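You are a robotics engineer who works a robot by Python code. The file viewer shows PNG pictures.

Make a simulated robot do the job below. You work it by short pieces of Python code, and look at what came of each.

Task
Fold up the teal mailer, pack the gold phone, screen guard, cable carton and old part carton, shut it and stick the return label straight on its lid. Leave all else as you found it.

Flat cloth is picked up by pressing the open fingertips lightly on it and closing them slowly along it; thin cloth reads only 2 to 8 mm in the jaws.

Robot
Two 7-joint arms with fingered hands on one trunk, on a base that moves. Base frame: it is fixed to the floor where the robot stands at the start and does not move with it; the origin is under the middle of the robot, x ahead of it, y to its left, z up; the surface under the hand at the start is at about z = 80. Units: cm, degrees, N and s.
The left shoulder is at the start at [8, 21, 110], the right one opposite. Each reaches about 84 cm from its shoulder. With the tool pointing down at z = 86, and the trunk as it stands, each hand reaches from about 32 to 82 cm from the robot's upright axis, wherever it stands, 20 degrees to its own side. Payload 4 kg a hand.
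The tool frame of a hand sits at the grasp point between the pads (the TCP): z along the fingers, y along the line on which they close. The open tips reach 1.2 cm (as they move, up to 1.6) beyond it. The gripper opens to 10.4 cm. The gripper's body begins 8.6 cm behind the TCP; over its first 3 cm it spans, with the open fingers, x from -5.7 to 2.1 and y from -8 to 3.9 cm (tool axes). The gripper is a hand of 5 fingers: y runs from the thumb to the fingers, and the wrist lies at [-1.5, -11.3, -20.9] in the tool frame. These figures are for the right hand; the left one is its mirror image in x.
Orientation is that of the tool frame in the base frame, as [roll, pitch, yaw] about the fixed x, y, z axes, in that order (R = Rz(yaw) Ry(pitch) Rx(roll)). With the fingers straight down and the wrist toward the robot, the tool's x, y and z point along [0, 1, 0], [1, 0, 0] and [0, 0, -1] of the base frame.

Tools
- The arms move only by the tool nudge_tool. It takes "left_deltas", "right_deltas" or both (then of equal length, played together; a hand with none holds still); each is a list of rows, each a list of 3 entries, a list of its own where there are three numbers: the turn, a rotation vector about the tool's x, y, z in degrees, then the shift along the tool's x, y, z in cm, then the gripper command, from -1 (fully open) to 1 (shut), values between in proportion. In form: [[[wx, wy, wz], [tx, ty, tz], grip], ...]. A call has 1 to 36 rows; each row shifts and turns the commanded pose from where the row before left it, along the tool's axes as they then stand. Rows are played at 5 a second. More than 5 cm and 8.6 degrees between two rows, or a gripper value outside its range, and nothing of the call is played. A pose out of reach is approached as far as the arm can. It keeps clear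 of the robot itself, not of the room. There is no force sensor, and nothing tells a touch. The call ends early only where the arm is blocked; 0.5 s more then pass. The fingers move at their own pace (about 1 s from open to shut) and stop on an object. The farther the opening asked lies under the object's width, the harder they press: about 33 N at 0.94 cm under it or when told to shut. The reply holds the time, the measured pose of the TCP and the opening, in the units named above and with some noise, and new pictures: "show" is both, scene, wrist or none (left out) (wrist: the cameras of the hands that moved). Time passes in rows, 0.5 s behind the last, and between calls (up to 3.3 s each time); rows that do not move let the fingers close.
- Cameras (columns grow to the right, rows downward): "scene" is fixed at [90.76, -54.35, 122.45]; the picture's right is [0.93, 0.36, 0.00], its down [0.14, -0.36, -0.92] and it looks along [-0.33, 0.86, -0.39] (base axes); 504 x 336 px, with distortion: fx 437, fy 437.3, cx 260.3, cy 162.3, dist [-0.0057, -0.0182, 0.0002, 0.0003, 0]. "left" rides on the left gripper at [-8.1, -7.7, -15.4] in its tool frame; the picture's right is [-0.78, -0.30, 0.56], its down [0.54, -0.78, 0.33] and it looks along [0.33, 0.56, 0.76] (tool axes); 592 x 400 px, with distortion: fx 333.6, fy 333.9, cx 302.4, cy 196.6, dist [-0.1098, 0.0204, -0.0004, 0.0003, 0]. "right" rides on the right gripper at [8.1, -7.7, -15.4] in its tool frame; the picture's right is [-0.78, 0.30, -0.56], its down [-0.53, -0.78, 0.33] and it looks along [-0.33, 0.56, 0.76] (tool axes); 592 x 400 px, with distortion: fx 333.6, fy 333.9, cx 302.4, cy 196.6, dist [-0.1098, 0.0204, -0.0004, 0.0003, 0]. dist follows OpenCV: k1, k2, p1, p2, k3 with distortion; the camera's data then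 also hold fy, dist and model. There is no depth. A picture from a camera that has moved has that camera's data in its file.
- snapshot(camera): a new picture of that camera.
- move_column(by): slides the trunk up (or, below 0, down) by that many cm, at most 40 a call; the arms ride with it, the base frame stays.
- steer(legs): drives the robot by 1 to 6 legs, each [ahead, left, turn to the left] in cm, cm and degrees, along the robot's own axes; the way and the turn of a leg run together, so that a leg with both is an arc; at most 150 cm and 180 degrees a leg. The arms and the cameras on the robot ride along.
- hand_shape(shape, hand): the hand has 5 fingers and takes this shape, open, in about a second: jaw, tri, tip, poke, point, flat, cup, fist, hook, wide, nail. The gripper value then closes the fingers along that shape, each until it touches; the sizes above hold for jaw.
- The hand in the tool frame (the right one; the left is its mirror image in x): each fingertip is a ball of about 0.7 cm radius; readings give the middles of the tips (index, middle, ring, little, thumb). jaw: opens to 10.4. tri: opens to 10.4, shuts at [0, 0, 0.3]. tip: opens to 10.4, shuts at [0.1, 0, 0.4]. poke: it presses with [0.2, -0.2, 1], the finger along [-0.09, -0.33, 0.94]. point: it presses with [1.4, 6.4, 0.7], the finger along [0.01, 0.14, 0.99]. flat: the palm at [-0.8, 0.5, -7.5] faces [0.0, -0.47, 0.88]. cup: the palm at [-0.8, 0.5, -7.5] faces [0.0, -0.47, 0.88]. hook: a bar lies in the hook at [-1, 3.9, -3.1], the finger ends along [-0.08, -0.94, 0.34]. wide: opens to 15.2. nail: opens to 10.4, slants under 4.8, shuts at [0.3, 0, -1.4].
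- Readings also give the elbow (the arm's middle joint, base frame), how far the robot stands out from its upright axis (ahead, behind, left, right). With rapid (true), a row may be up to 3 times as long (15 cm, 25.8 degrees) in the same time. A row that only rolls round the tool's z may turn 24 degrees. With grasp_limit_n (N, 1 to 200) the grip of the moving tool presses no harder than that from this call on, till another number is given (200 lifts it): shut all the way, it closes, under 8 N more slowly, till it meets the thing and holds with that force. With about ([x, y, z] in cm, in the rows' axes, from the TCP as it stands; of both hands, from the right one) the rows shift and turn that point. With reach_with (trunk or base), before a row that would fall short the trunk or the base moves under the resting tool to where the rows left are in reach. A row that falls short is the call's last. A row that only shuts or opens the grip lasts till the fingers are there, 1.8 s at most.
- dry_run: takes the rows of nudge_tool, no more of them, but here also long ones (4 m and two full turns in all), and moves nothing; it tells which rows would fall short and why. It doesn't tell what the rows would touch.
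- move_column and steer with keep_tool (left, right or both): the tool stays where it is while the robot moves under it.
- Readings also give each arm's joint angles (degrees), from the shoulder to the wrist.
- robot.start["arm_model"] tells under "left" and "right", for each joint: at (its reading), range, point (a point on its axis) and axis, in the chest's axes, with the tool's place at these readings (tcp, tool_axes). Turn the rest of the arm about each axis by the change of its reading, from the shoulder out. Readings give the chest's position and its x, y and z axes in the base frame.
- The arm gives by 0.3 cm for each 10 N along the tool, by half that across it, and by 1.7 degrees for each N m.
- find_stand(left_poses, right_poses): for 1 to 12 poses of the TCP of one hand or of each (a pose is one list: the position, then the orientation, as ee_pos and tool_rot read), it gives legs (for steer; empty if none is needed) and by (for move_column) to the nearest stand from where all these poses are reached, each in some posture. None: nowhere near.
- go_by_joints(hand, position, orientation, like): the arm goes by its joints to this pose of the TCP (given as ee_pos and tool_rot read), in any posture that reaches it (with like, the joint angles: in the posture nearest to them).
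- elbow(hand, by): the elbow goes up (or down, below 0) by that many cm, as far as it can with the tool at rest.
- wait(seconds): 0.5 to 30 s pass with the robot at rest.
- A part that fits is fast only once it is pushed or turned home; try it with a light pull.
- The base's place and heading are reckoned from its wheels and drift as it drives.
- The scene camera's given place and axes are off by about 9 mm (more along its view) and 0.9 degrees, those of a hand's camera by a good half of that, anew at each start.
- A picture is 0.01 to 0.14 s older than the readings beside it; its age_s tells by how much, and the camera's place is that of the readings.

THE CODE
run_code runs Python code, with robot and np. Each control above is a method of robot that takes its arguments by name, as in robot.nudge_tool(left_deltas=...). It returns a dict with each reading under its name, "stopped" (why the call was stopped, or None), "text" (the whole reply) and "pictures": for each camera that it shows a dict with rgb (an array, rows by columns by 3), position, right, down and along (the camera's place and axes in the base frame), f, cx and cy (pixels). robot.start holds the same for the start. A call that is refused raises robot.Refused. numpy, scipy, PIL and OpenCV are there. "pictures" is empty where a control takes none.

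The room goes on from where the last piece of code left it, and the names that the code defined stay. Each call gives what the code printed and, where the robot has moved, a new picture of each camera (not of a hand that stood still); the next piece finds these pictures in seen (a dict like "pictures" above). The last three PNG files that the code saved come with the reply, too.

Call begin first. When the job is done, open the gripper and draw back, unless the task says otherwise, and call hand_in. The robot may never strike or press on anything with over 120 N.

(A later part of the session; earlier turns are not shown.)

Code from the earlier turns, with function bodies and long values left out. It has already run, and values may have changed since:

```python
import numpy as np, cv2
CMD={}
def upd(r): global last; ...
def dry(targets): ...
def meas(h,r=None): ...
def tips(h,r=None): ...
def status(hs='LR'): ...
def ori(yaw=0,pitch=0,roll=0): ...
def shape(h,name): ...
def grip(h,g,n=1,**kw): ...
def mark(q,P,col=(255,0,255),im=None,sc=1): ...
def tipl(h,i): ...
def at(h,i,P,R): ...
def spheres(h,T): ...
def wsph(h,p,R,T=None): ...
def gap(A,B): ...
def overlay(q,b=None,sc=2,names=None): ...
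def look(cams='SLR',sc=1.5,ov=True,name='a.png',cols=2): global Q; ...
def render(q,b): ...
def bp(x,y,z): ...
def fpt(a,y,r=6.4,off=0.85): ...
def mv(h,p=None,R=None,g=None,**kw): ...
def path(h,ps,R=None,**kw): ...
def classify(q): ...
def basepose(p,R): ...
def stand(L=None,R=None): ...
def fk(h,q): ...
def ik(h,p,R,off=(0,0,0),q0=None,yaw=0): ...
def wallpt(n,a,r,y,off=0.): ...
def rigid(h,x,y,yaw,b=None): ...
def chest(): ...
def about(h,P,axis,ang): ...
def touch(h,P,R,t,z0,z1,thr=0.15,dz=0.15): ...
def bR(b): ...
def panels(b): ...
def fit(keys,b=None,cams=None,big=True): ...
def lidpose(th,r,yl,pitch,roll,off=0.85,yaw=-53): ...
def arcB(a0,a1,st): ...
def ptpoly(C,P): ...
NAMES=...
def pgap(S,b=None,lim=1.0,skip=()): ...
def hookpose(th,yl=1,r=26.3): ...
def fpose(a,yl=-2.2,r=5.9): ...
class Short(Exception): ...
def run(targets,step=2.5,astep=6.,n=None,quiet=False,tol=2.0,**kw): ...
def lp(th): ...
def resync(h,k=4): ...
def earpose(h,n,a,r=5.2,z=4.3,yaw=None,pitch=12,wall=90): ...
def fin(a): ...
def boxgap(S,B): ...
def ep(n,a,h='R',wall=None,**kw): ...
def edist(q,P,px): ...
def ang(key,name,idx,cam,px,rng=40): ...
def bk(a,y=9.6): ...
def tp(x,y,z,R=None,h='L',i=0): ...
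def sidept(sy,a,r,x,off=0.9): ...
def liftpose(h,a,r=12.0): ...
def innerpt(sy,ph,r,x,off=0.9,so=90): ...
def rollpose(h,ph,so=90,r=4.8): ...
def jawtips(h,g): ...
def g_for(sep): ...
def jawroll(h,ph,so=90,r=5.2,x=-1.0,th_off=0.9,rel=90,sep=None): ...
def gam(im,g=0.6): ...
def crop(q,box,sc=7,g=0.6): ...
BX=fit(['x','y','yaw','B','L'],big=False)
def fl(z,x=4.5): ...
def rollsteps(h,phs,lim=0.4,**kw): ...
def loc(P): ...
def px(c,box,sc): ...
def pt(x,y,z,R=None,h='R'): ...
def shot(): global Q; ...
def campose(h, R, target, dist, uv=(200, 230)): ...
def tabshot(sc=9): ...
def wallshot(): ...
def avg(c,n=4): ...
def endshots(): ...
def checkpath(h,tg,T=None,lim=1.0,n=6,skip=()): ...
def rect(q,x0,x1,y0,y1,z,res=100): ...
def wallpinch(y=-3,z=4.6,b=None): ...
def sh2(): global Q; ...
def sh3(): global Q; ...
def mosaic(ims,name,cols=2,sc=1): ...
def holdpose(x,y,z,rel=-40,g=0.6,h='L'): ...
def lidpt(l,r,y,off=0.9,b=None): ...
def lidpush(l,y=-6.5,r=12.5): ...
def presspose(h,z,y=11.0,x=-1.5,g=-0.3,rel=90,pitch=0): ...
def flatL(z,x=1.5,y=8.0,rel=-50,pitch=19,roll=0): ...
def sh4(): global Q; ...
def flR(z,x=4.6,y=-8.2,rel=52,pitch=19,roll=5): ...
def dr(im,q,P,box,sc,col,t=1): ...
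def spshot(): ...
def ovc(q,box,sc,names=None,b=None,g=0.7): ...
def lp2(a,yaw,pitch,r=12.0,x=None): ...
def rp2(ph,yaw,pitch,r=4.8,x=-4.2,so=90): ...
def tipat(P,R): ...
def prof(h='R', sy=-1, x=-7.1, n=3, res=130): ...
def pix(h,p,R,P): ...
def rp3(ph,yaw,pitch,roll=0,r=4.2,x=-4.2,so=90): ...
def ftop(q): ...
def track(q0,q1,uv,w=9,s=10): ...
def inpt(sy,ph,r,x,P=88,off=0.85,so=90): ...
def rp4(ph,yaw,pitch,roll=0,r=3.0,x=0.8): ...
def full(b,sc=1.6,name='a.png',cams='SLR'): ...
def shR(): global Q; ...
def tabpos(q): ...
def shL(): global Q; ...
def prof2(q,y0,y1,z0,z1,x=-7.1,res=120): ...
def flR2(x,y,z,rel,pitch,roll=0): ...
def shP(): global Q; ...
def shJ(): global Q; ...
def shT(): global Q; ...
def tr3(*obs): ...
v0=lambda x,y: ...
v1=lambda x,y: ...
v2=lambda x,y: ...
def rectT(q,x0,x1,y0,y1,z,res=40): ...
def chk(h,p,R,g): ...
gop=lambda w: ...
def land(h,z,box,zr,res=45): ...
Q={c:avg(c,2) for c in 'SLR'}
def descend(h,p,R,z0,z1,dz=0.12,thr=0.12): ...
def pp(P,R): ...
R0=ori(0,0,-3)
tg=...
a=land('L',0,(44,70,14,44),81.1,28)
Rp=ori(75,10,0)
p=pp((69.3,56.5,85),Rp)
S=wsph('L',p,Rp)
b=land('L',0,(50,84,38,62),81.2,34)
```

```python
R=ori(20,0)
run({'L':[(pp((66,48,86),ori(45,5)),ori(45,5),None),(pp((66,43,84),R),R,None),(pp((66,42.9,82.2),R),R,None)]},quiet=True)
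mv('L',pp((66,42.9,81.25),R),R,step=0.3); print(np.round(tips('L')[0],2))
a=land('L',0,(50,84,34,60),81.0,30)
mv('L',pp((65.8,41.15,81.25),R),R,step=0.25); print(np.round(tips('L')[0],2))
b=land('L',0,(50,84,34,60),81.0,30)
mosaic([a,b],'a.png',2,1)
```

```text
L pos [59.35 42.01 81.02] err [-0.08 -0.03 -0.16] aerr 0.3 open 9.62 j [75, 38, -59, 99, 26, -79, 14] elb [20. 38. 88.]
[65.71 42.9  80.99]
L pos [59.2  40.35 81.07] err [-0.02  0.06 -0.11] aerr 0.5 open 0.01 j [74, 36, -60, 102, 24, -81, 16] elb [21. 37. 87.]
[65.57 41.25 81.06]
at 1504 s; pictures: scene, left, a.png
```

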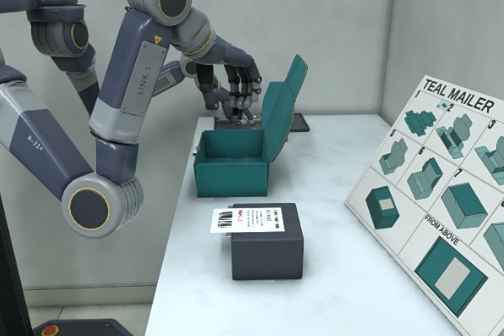

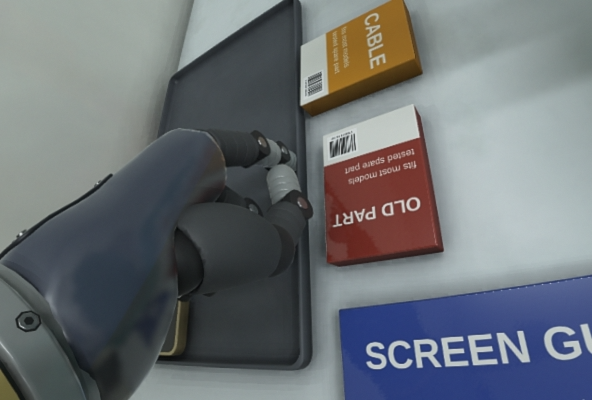

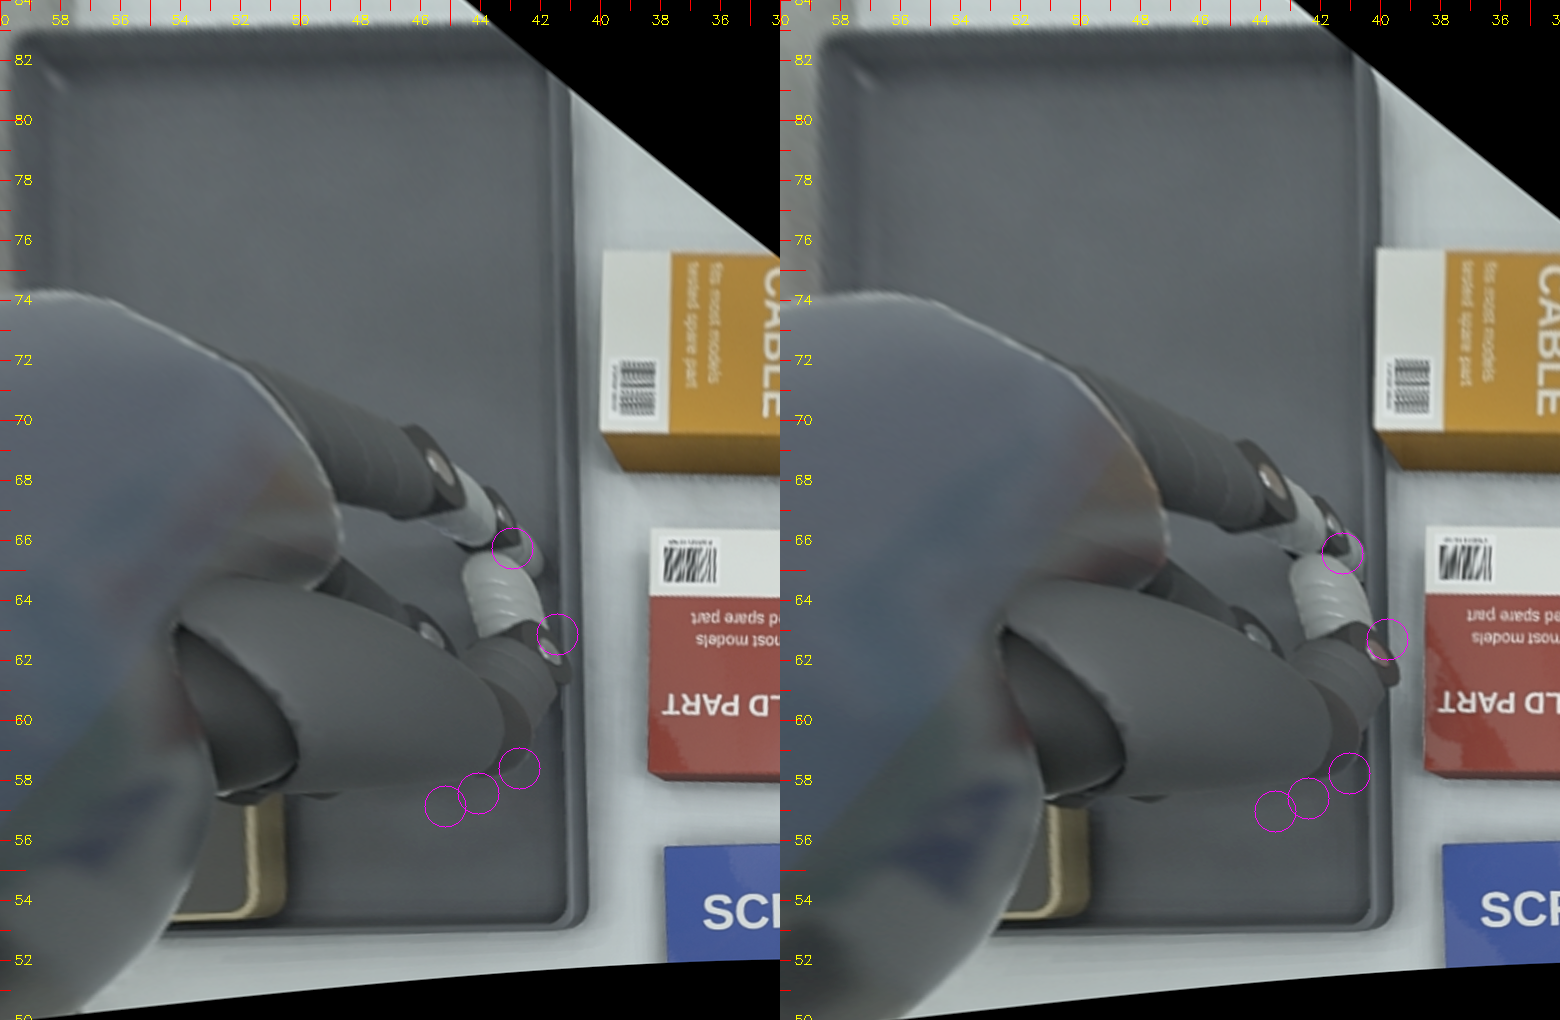

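```python
mv('L',pp((65.8,41.8,81.6),R),R,quiet=True)
run({'L':[(pp((65.8,42,85),R),R,None),(pp((67,50,86),ori(45,5)),ori(45,5),None),(pp((67.3,57,84),Rp),Rp,None)]},quiet=True)
mv('L',pp((67.3,58.15,83.0),Rp),Rp,step=0.4); print(np.round(tips('L')[0],2))
b=land('L',0,(50,76,44,62),81.2,40)
mosaic([b,crop(Q['L'],(200,100,400,300),4)],'a.png',2,1)
```

```text
L pos [64.12 52.31 81.71] err [-0.15 -0.07 -0.1 ] aerr 0.4 open 0.01 j [54, 48, -52, 76, -7, -89, 69] elb [29. 39. 91.]
[67.12 57.9  82.83]
at 1509 s; pictures: scene, left, a.png
```

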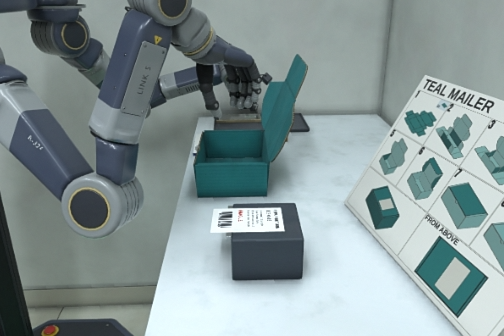

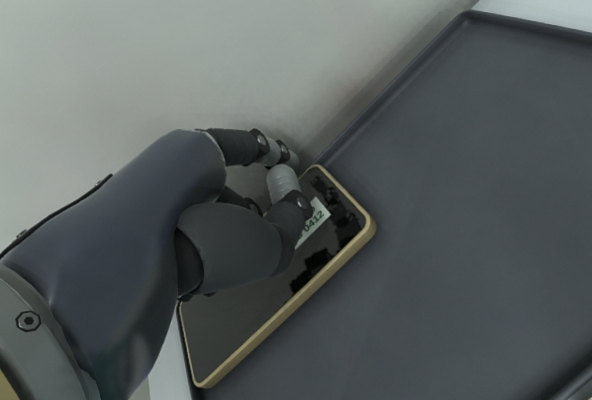

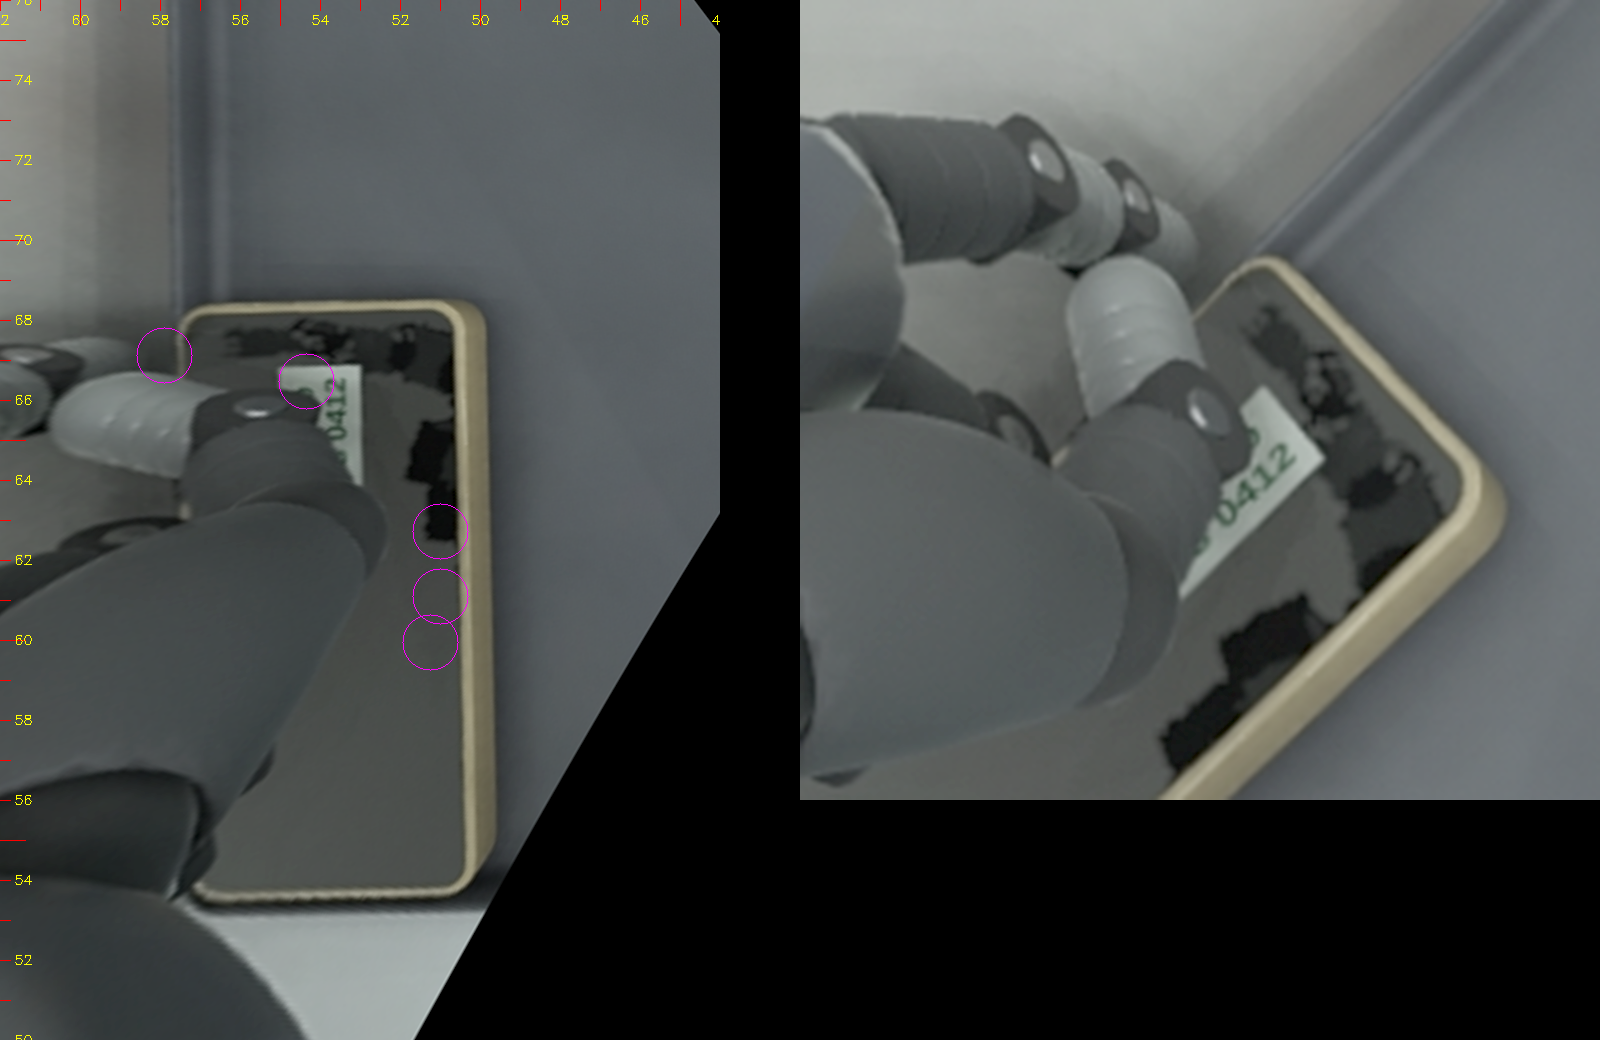

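```python
for z in (82.3,82.0,81.8,81.6,81.4):
    mv('L',pp((67.0,58.4,z),Rp),Rp,step=0.4,quiet=True); t=tips('L')[0]; print(z,np.round(t,2),np.round(meas('L')[0]-CMD['L'][0],2))
    if t[2]>z+0.08: break
Q['L']=avg('L',2); mosaic([crop(Q['L'],(200,100,400,300),4)],'a.png',1,1)
```

```text
82.3 [66.96 58.27 82.16] [-0.01  0.05 -0.07]
82.0 [66.85 58.3  81.78] [-0.11  0.09 -0.16]
81.8 [66.86 58.12 81.81] [-0.1  -0.09  0.05]
81.6 [66.89 58.41 81.78] [-0.08  0.07  0.07]
at 1512 s; pictures: scene, left, a.png
```

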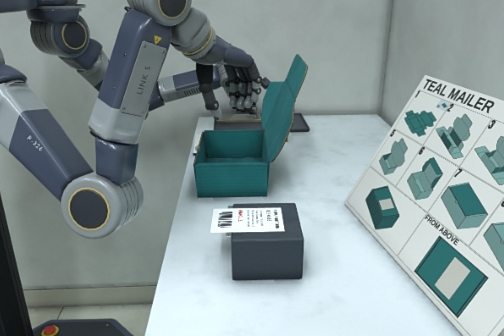

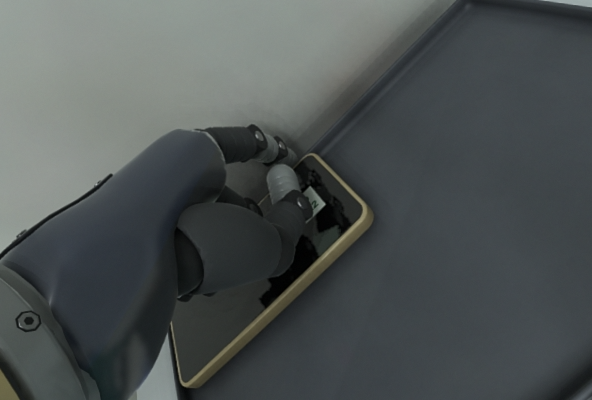

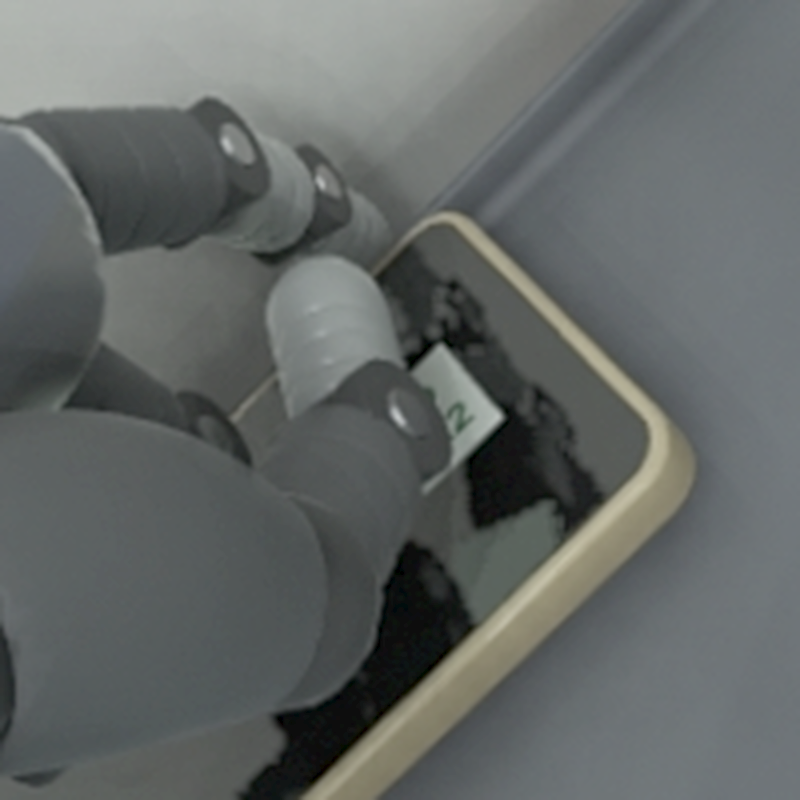

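```python
mv('L',pp((67.0,58.3,81.9),Rp),Rp,quiet=True)
run({'L':[(pp((67.0,57.4,81.85),Rp),Rp,None),(pp((67.05,56.7,81.6),Rp),Rp,None)]},step=0.2); print(np.round(tips('L')[0],2))
b=land('L',0,(50,84,38,62),81.2,34)
mosaic([b,crop(Q['L'],(200,100,400,300),4)],'a.png',2,1)
```

```text
L pos [63.95 50.99 80.47] err [-0.06  0.06  0.06] aerr 0.7 open 0.0 j [53, 46, -53, 77, -10, -89, 70] elb [29. 38. 90.]
[66.9  56.66 81.61]
at 1515 s; pictures: scene, left, a.png
```

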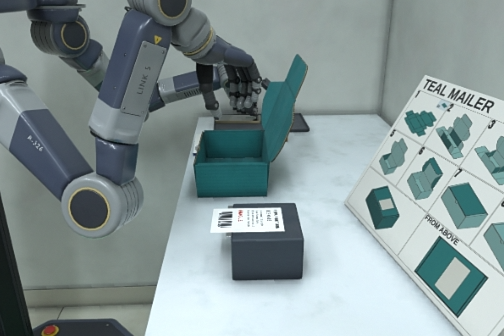

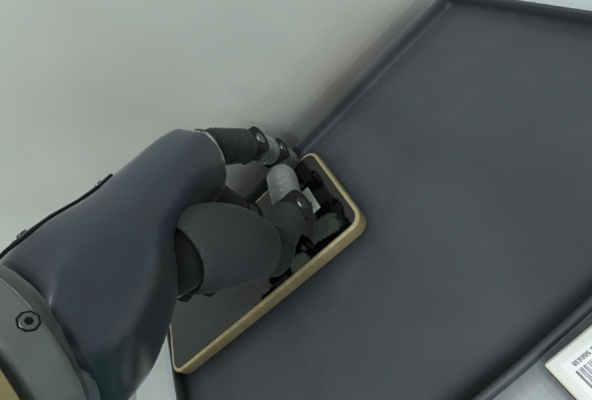

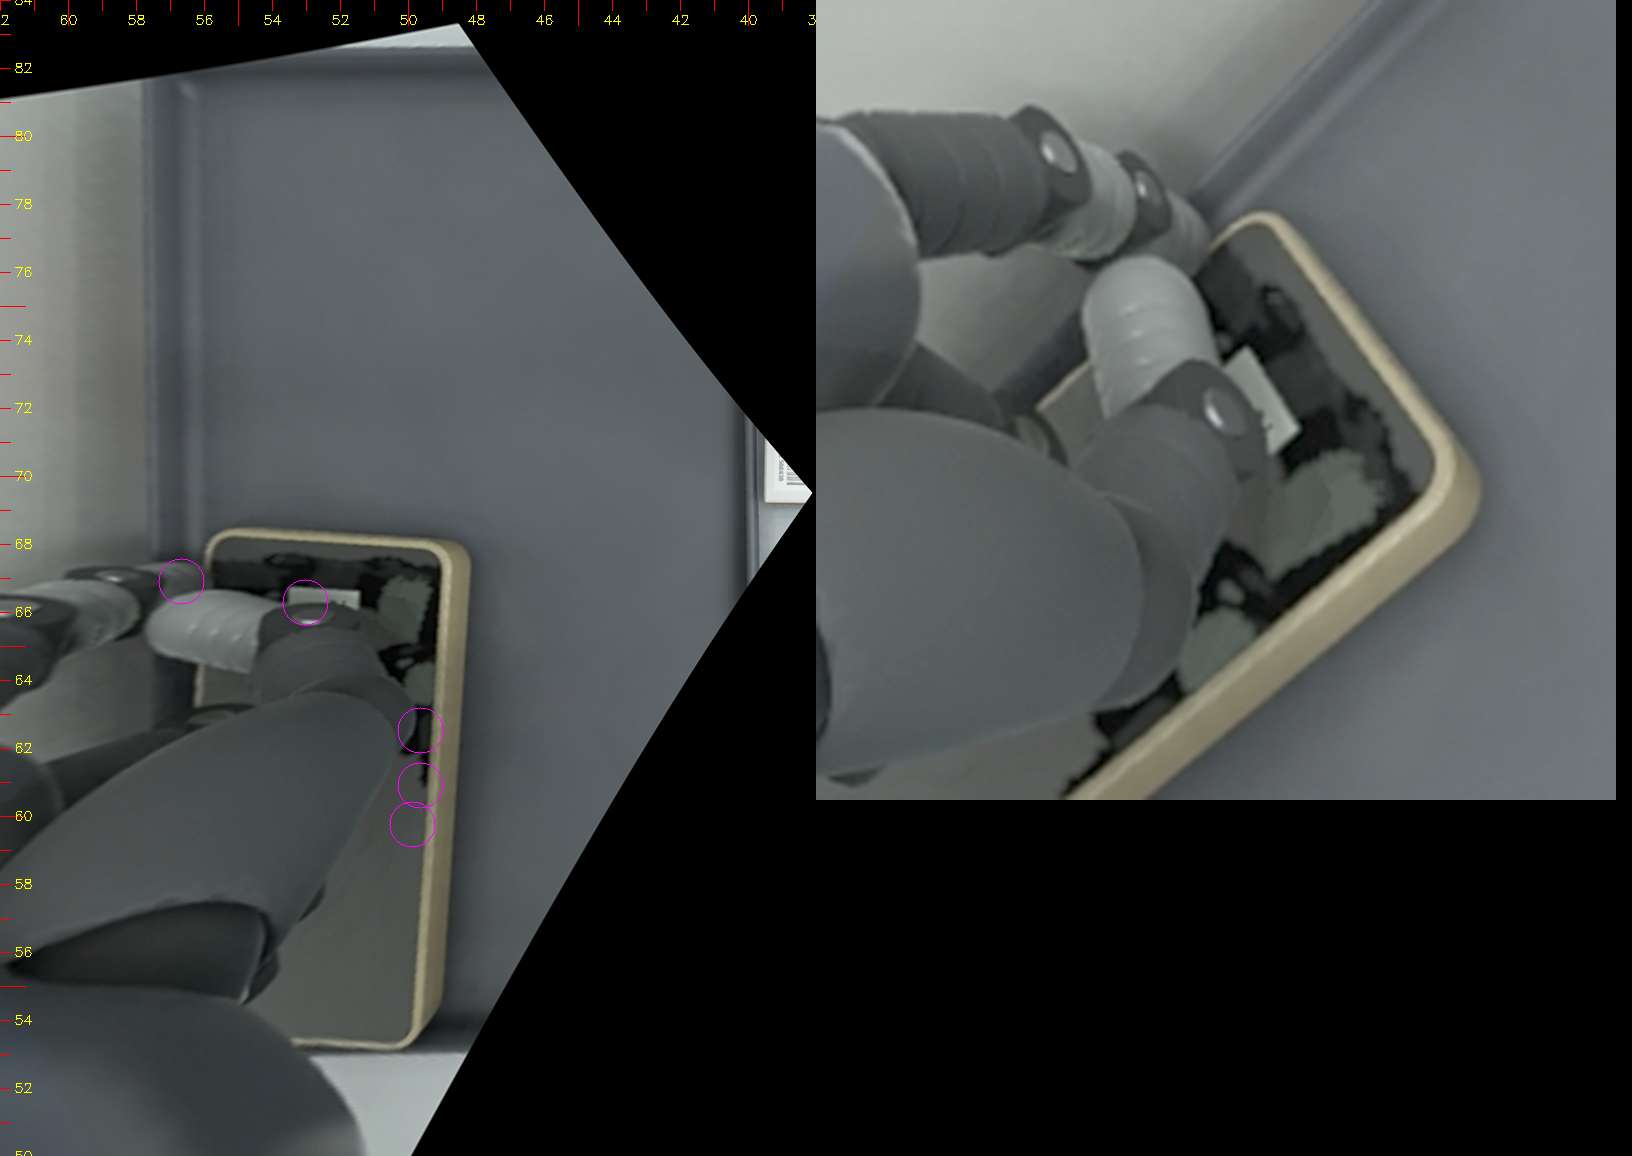

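```python
run({'L':[(pp((67.1,56.2,81.3),Rp),Rp,None),(pp((67.6,53.2,81.3),Rp),Rp,None)]},step=0.3); print(np.round(tips('L')[0],2))
b=land('L',0,(50,84,38,62),81.2,34)
mosaic([b,Q['L']['rgb']],'a.png',2,1)
```

```text
L pos [64.47 47.28 79.96] err [-0.09 -0.15 -0.15] aerr 0.6 open 9.59 j [50, 45, -55, 78, -10, -93, 74] elb [30. 38. 90.]
[67.4  52.96 81.08]
at 1518 s; pictures: scene, left, a.png
```

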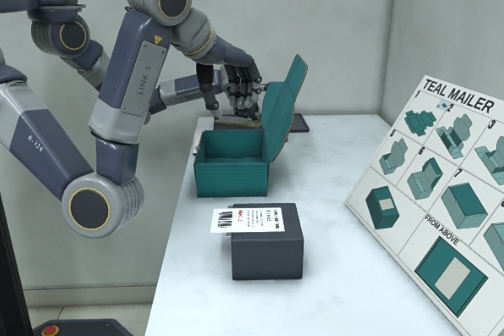

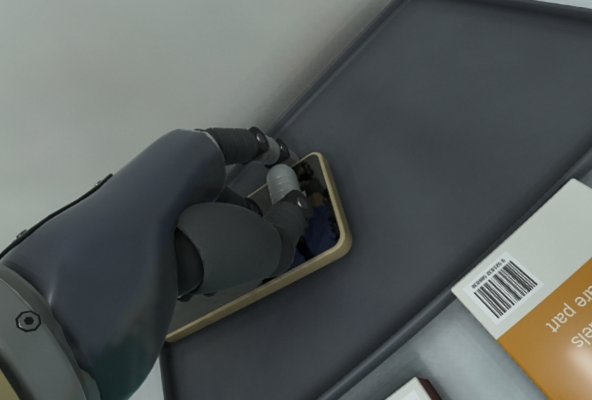

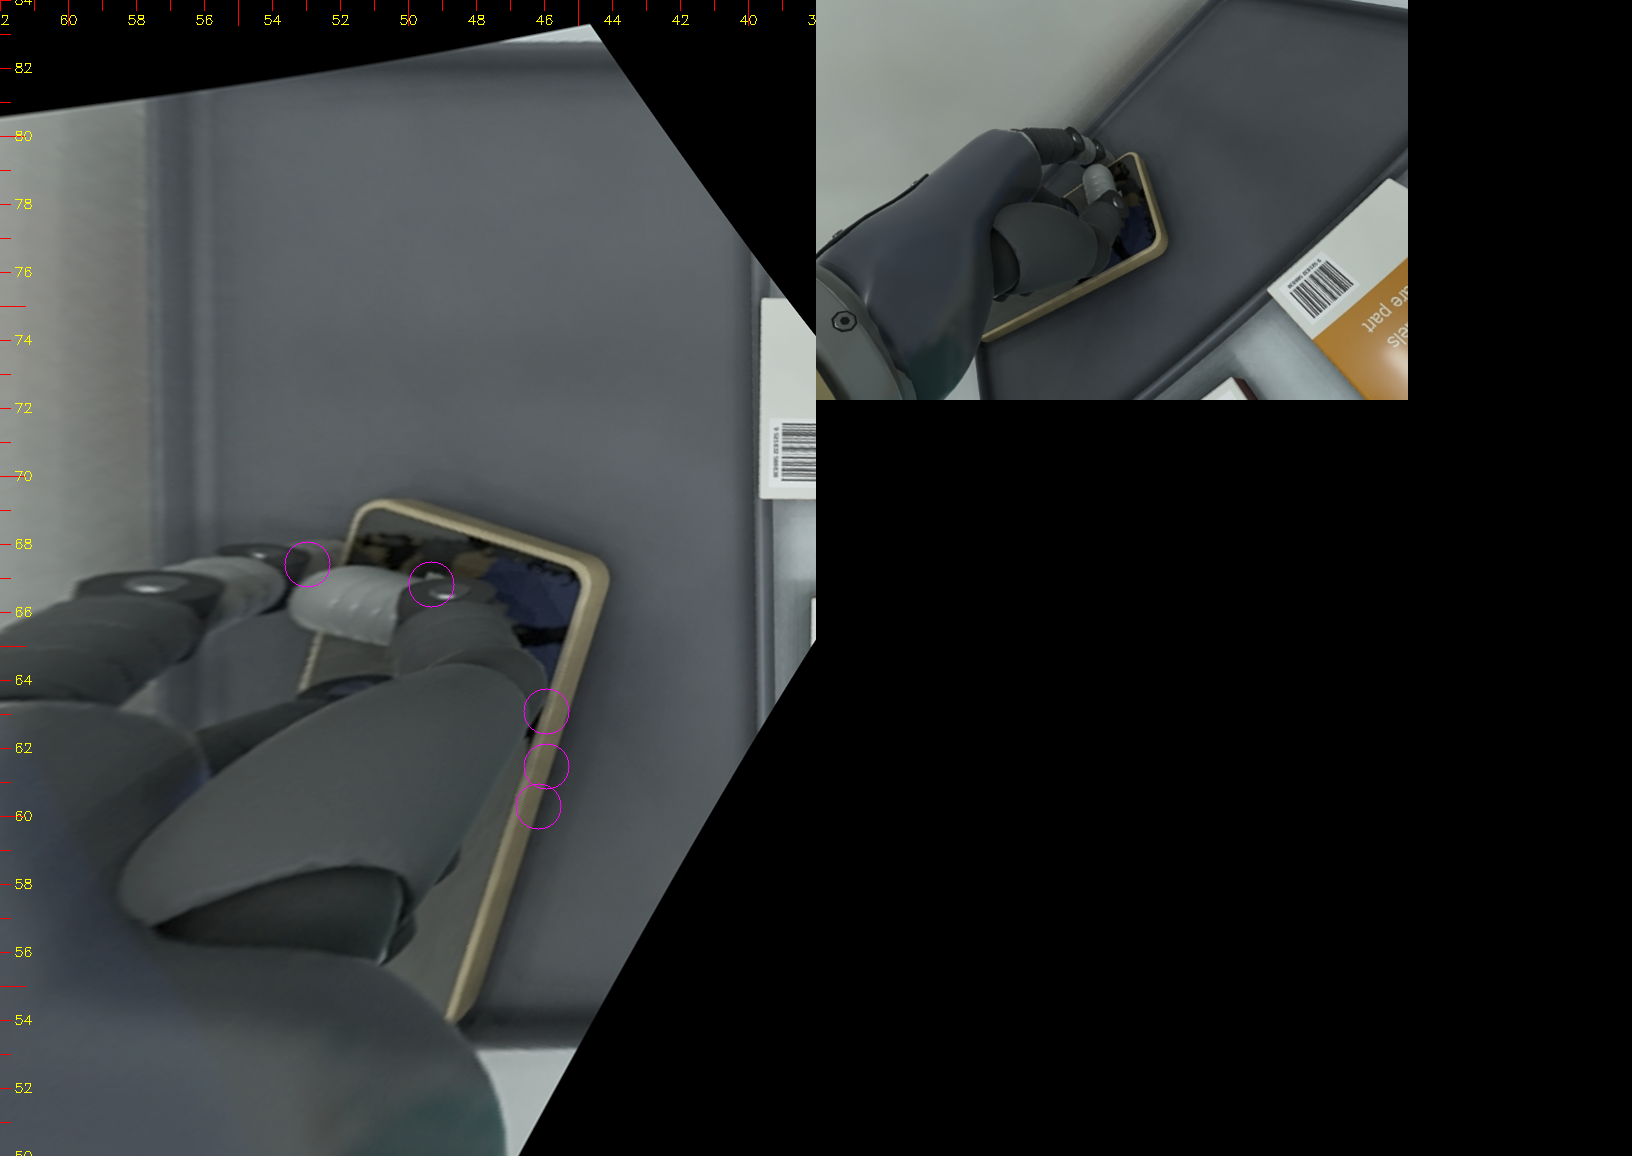

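```python
mv('L',pp((67.7,53.8,81.6),Rp),Rp,quiet=True)
run({'L':[(pp((67.7,53.8,85),Rp),Rp,None),(np.array([61.6,48,88]),ori(73,0,-3),None)]},quiet=True)
shape('L','jaw')
Rg=ori(73,0,-3)
print(chk('L',np.array([61.6,50.1,81.4]),Rg,gop(8.8)))
mv('L',None,None,gop(8.8),n=2,quiet=True)
mv('L',np.array([61.6,50.0,83.2]),Rg,step=1)
b=land('L',0,(50,74,38,62),81.2,40); print(np.round(tips('L'),2))
mosaic([b,Q['L']['rgb']],'a.png',2,1)
```

```text
('ymax 57.8 md2', {}, (0.0, [57, 45, -48, 82, 2, -93, 62], [28.0, 39.0, 90.0], [56.0, 40.0, 102.0]), [[63.5, 54.5, 81.1], [62.0, 55.1, 81.0], [60.2, 55.3, 81.0], [58.7, 55.5, 82.4], [60.2, 45.3, 81.2]])
L pos [61.48 50.03 83.  ] err [-0.12  0.03 -0.2 ] aerr 0.6 open 8.74 j [57, 46, -46, 84, 1, -95, 62] elb [28. 39. 90.]
[[63.54 54.8  82.71]
 [61.94 55.29 82.58]
 [60.35 55.84 82.81]
 [58.87 56.07 84.34]
 [60.02 45.1  82.62]]
at 1524 s; pictures: scene, left, a.png
```

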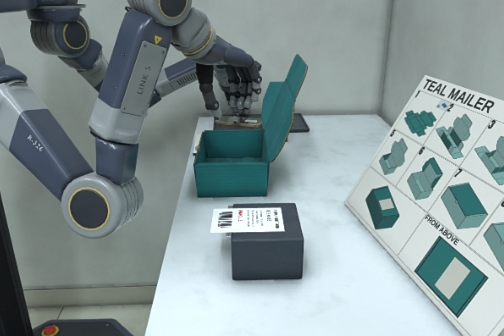

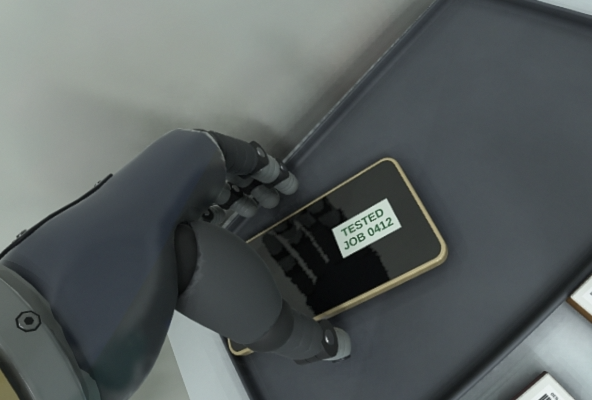

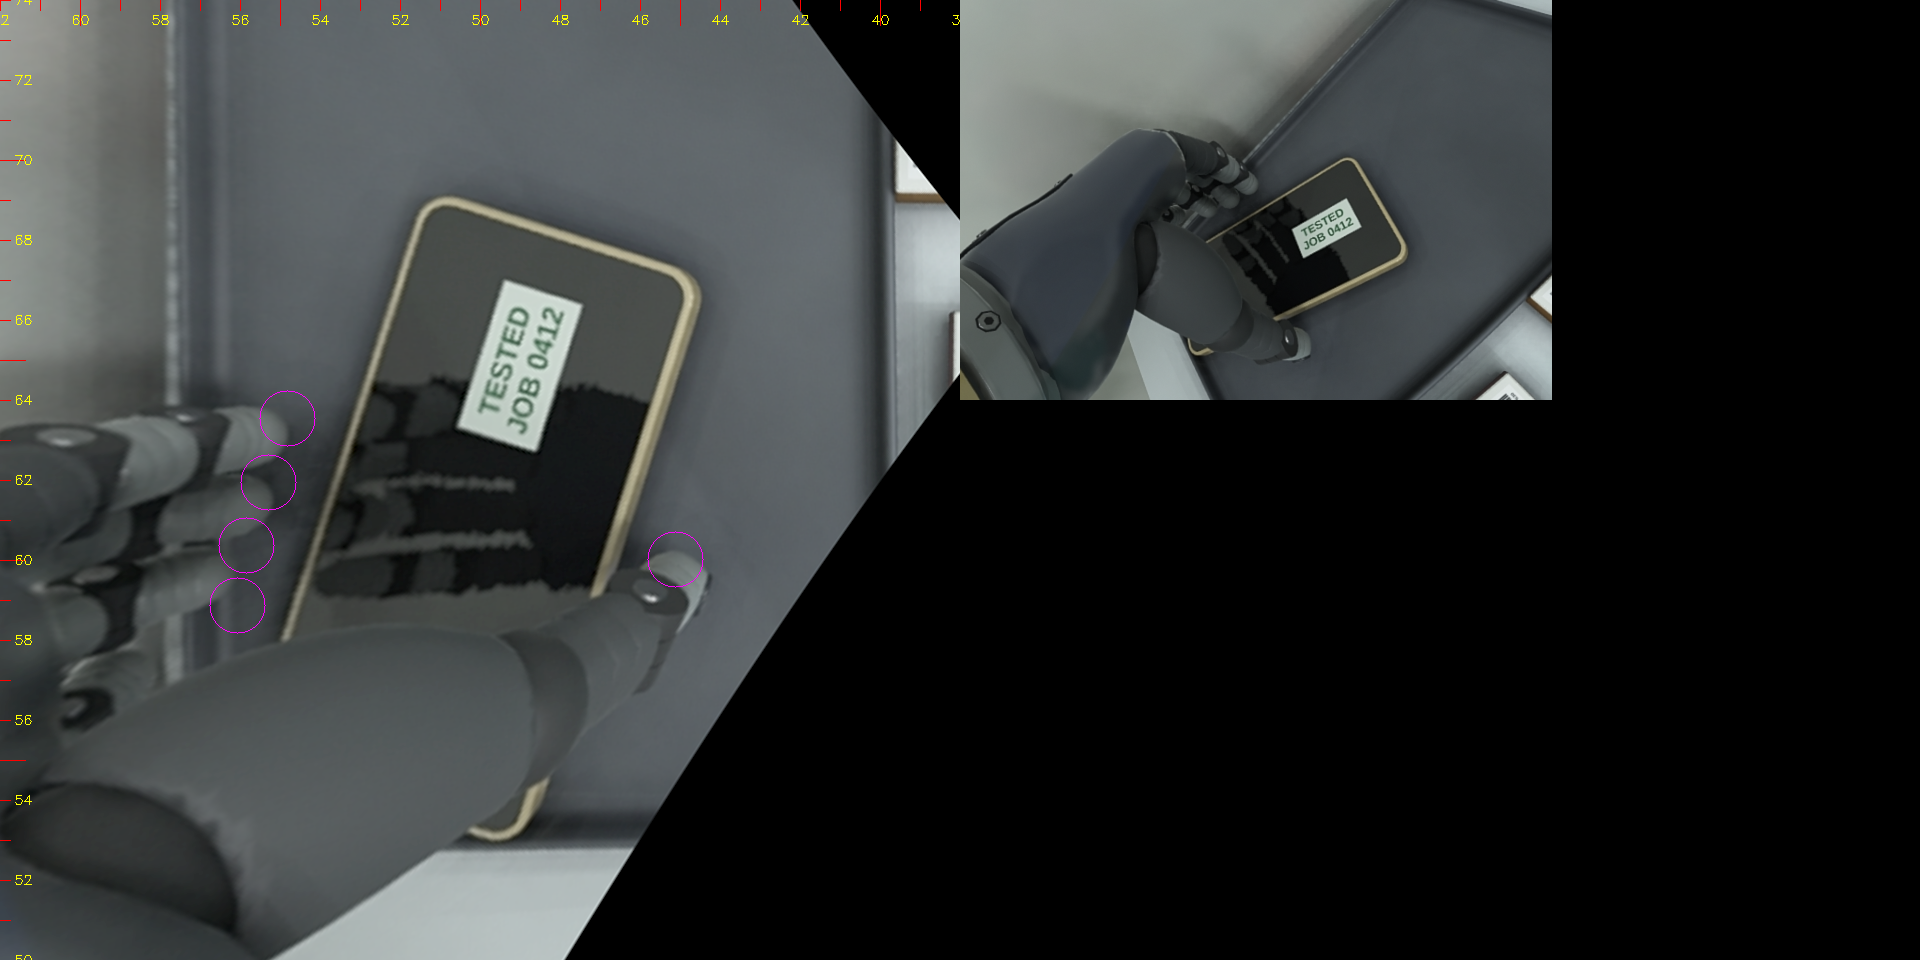

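```python
Rg=ori(72,0,-3)
mv('L',np.array([61.5,50.0,81.4]),Rg,step=0.35); print(np.round(tips('L'),2))
if meas('L')[0][2]<81.7:
    grip('L',1,n=6,grasp_limit_n=18); status('L'); print(np.round(tips('L'),2))
    a=avg('L',2)['rgb']
    mv('L',np.array([61.7,49.9,82.5]),Rg,step=0.25)
    upd(robot.wait(seconds=1))
Q['L']=avg('L',2); Q['S']=avg('S',2); mosaic([a,Q['L']['rgb'],crop(Q['S'],(200,80,340,160),4)],'a.png',2,1.5)
```

```text
L pos [61.41 50.05 81.56] err [-0.09  0.05  0.16] aerr 0.9 open 8.72 j [58, 44, -47, 84, 0, -93, 61] elb [27. 38. 90.]
[[63.54 54.79 81.31]
 [61.98 55.23 81.25]
 [60.37 55.88 81.43]
 [58.9  56.13 82.96]
 [59.86 45.16 81.14]]
L pos [61.44 50.04 81.59] err [-0.06  0.04  0.19] aerr 0.7 open 6.62 j [58, 44, -47, 84, 0, -93, 61] elb [27. 39. 90.]
[[63.26 53.72 81.24]
 [61.56 54.26 81.28]
 [60.04 54.68 81.41]
 [58.5  54.71 82.57]
 [60.19 46.09 81.22]]
L pos [61.68 49.89 82.38] err [-0.02 -0.01 -0.12] aerr 0.5 open 6.61 j [58, 46, -48, 84, 2, -94, 62] elb [27. 39. 90.]
at 1530 s; pictures: scene, left, a.png
```

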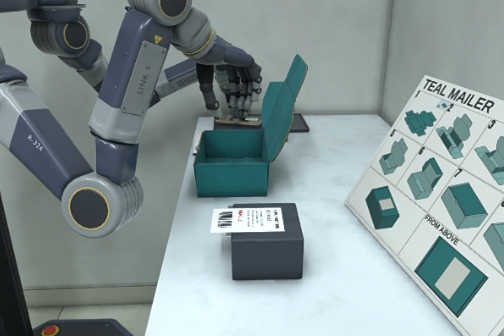

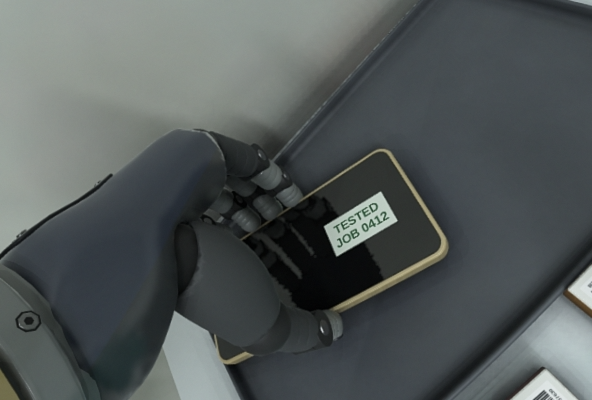

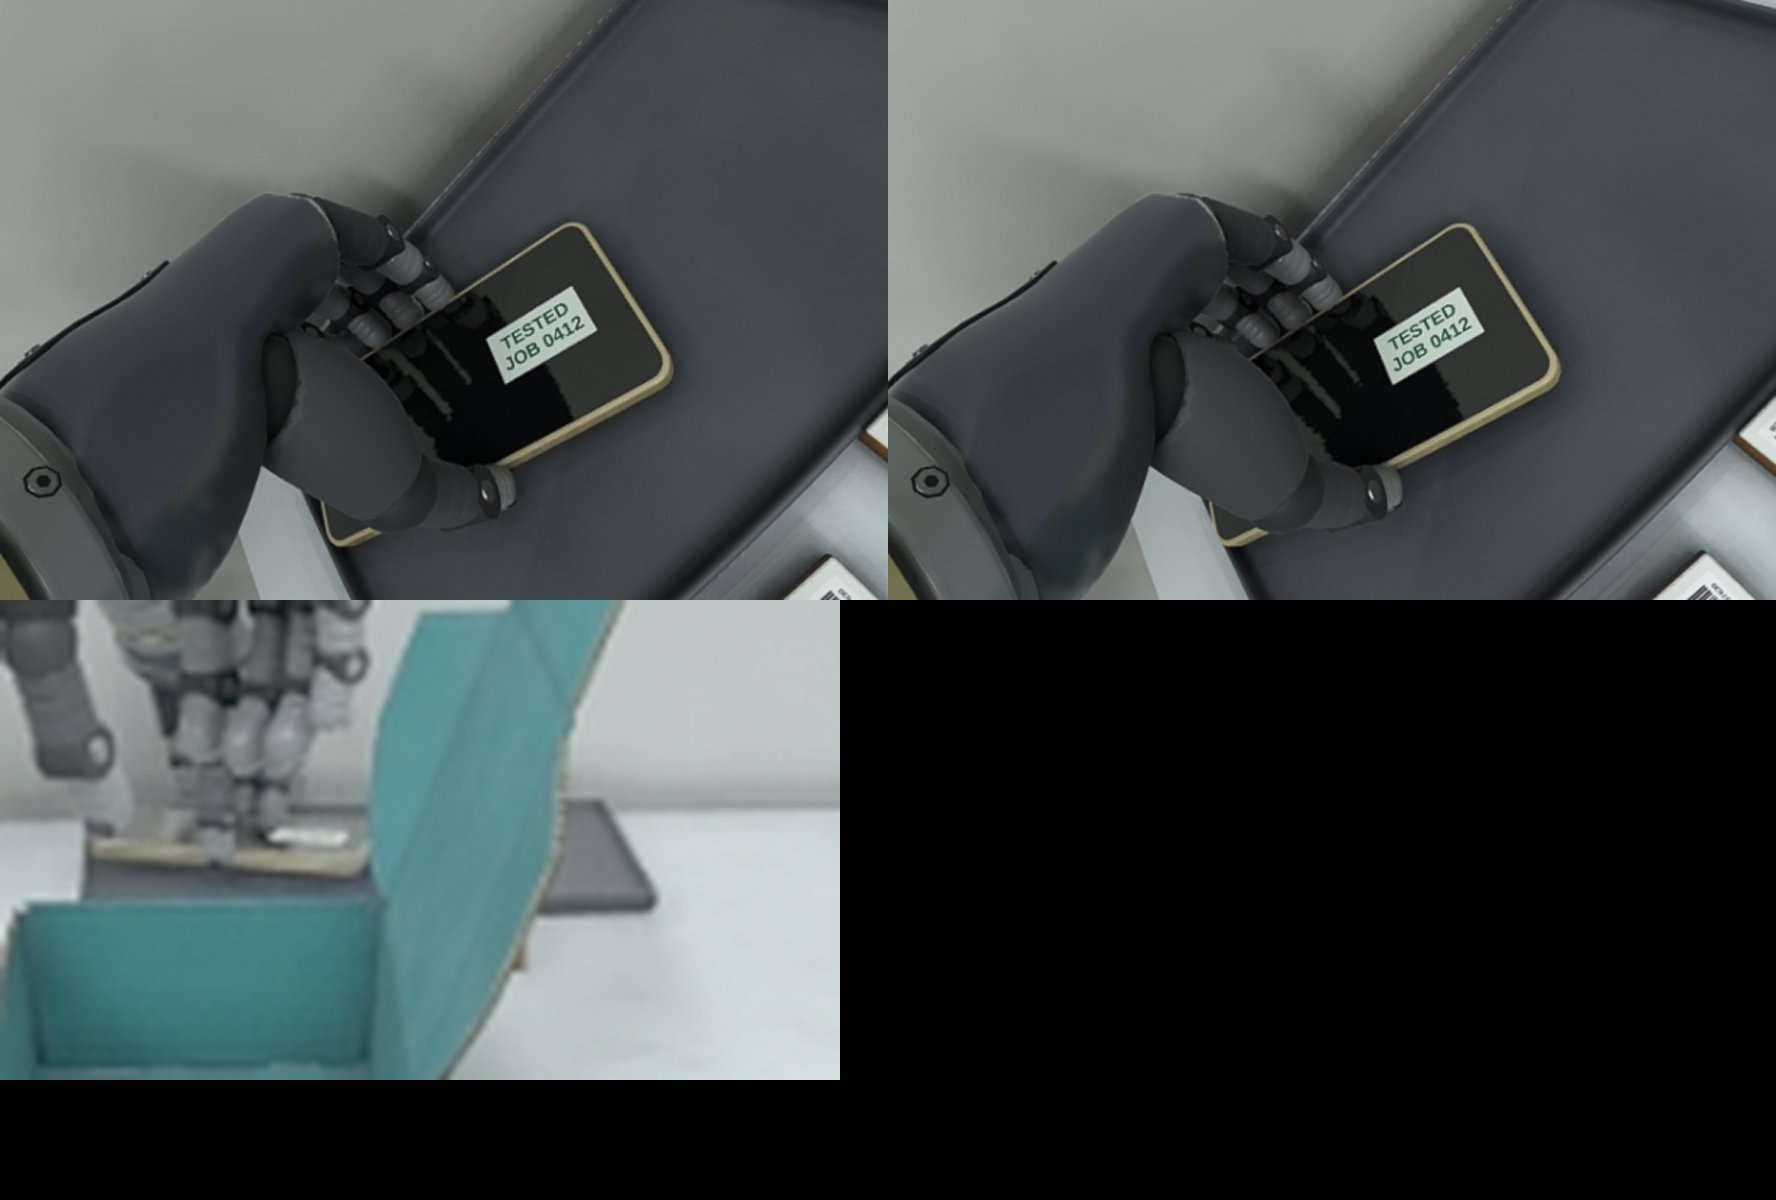

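```python
Rb=ori(BX['yaw'],0,-3)
tg=[(np.array([62,48,85]),Rg,None),(np.array([60,42,85.5]),ori(35,0,-3),None),(np.array([58.7,33,86]),Rb,None),(np.array([58.7,30,91]),Rb,None),(bp(0,-0.2,10.8),Rb,None),(bp(0,-0.2,1.5),Rb,None)]
print(dry({'L':tg})); checkpath('L',tg,lim=3)
print(chk('L',bp(0,-0.2,1.5),Rb,gop(8.4)))
```

```text
every row is in reach
left fingertips at the last pose, as now bent (base frame): [[53.9, 32.8, 81.0], [53.2, 34.2, 81.0], [52.5, 35.8, 81.2], [51.6, 37.0, 82.3], [46.3, 30.0, 81.0]]
{} minz 81.8 disp 56.5 tray -0.9 other 41.9 (0.0, [55, 48, -47, 85, 3, -99, 62], [30.0, 39.0, 91.0], [56.0, 38.0, 106.0])
{} minz 84.0 disp 50.8 tray 0.0 other 37.6 (0.0, [67, 42, -52, 101, 20, -90, 31], [25.0, 39.0, 89.0], [49.0, 38.0, 106.0])
{} minz 84.5 disp 45.6 tray 0.5 other 33.0 (0.0, [68, 40, -53, 106, 40, -89, 4], [24.0, 39.0, 88.0], [47.0, 36.0, 107.0])
{} minz 85.8 disp 44.5 tray 5.0 other 29.7 (0.0, [61, 47, -49, 110, 42, -96, 13], [28.0, 40.0, 90.0], [47.0, 33.0, 112.0])
{'DL': (1.0, 'md2'), 'SL': (2.1, 'md5'), 'PL': (2.0, 'th5'), 'FL': (2.6, 'th5'), 'BL': (2.5, 'ix5'), 'IL': (2.0, 'th5')} minz 89.9 disp 25.9 tray 12.4 other 10.1 (0.0, [25, 52, -57, 111, 25, -104, 49], [39.0, 32.0, 92.0], [47.0, 11.0, 112.0])
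{'L': (0.6, 'md2'), 'F': (0.7, 'th2'), 'B': (0.5, 'md2'), 'base': (0.3, 'md5')} minz 80.6 disp 20.8 tray 27.5 other 10.3 (0.0, [33, 38, -70, 108, 14, -90, 47], [33.0, 32.0, 88.0], [47.0, 11.0, 102.0])
('ymax 15.4 wr', {'base': (0.2, 'md5'), 'F': (0.4, 'th2'), 'B': (0.3, 'md2'), 'L': (0.9, 'md2')}, (0.0, [33, 38, -70, 108, 14, -90, 47], [33.0, 32.0, 88.0], [47.0, 11.0, 102.0]), [[63.3, 7.5, 81.3], [63.5, 9.0, 81.3], [63.2, 10.8, 81.3], [63.0, 12.4, 82.7], [53.9, 8.1, 81.4]])
at 1530 s; pictures: scene
```

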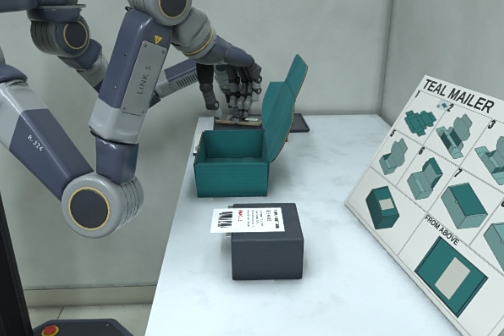

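```python
tg=[(np.array([62,48,84.5]),Rg,None),(np.array([60,42,85.0]),ori(35,0,-3),None),(np.array([58.2,33,85.5]),Rb,None),(np.array([57.7,30,90.7]),Rb,None),(bp(-0.7,4,10.6),Rb,None),(bp(0,-0.2,10.6),Rb,None)]
run({'L':tg},step=1.0,astep=3.5)
Q={c:avg(c,2) for c in 'SLR'}
mosaic([Q['S']['rgb'],Q['L']['rgb'],Q['R']['rgb'],land('L',0,(46,72,-8,24),87.6,18)],'a.png',2,1.6)
```

```text
L pos [58.49  7.9  90.49] err [-0.19 -0.15 -0.26] aerr 0.3 open 0.01 j [26, 52, -60, 112, 24, -104, 50] elb [38. 32. 93.]
at 1542 s; pictures: scene, left, a.png
```

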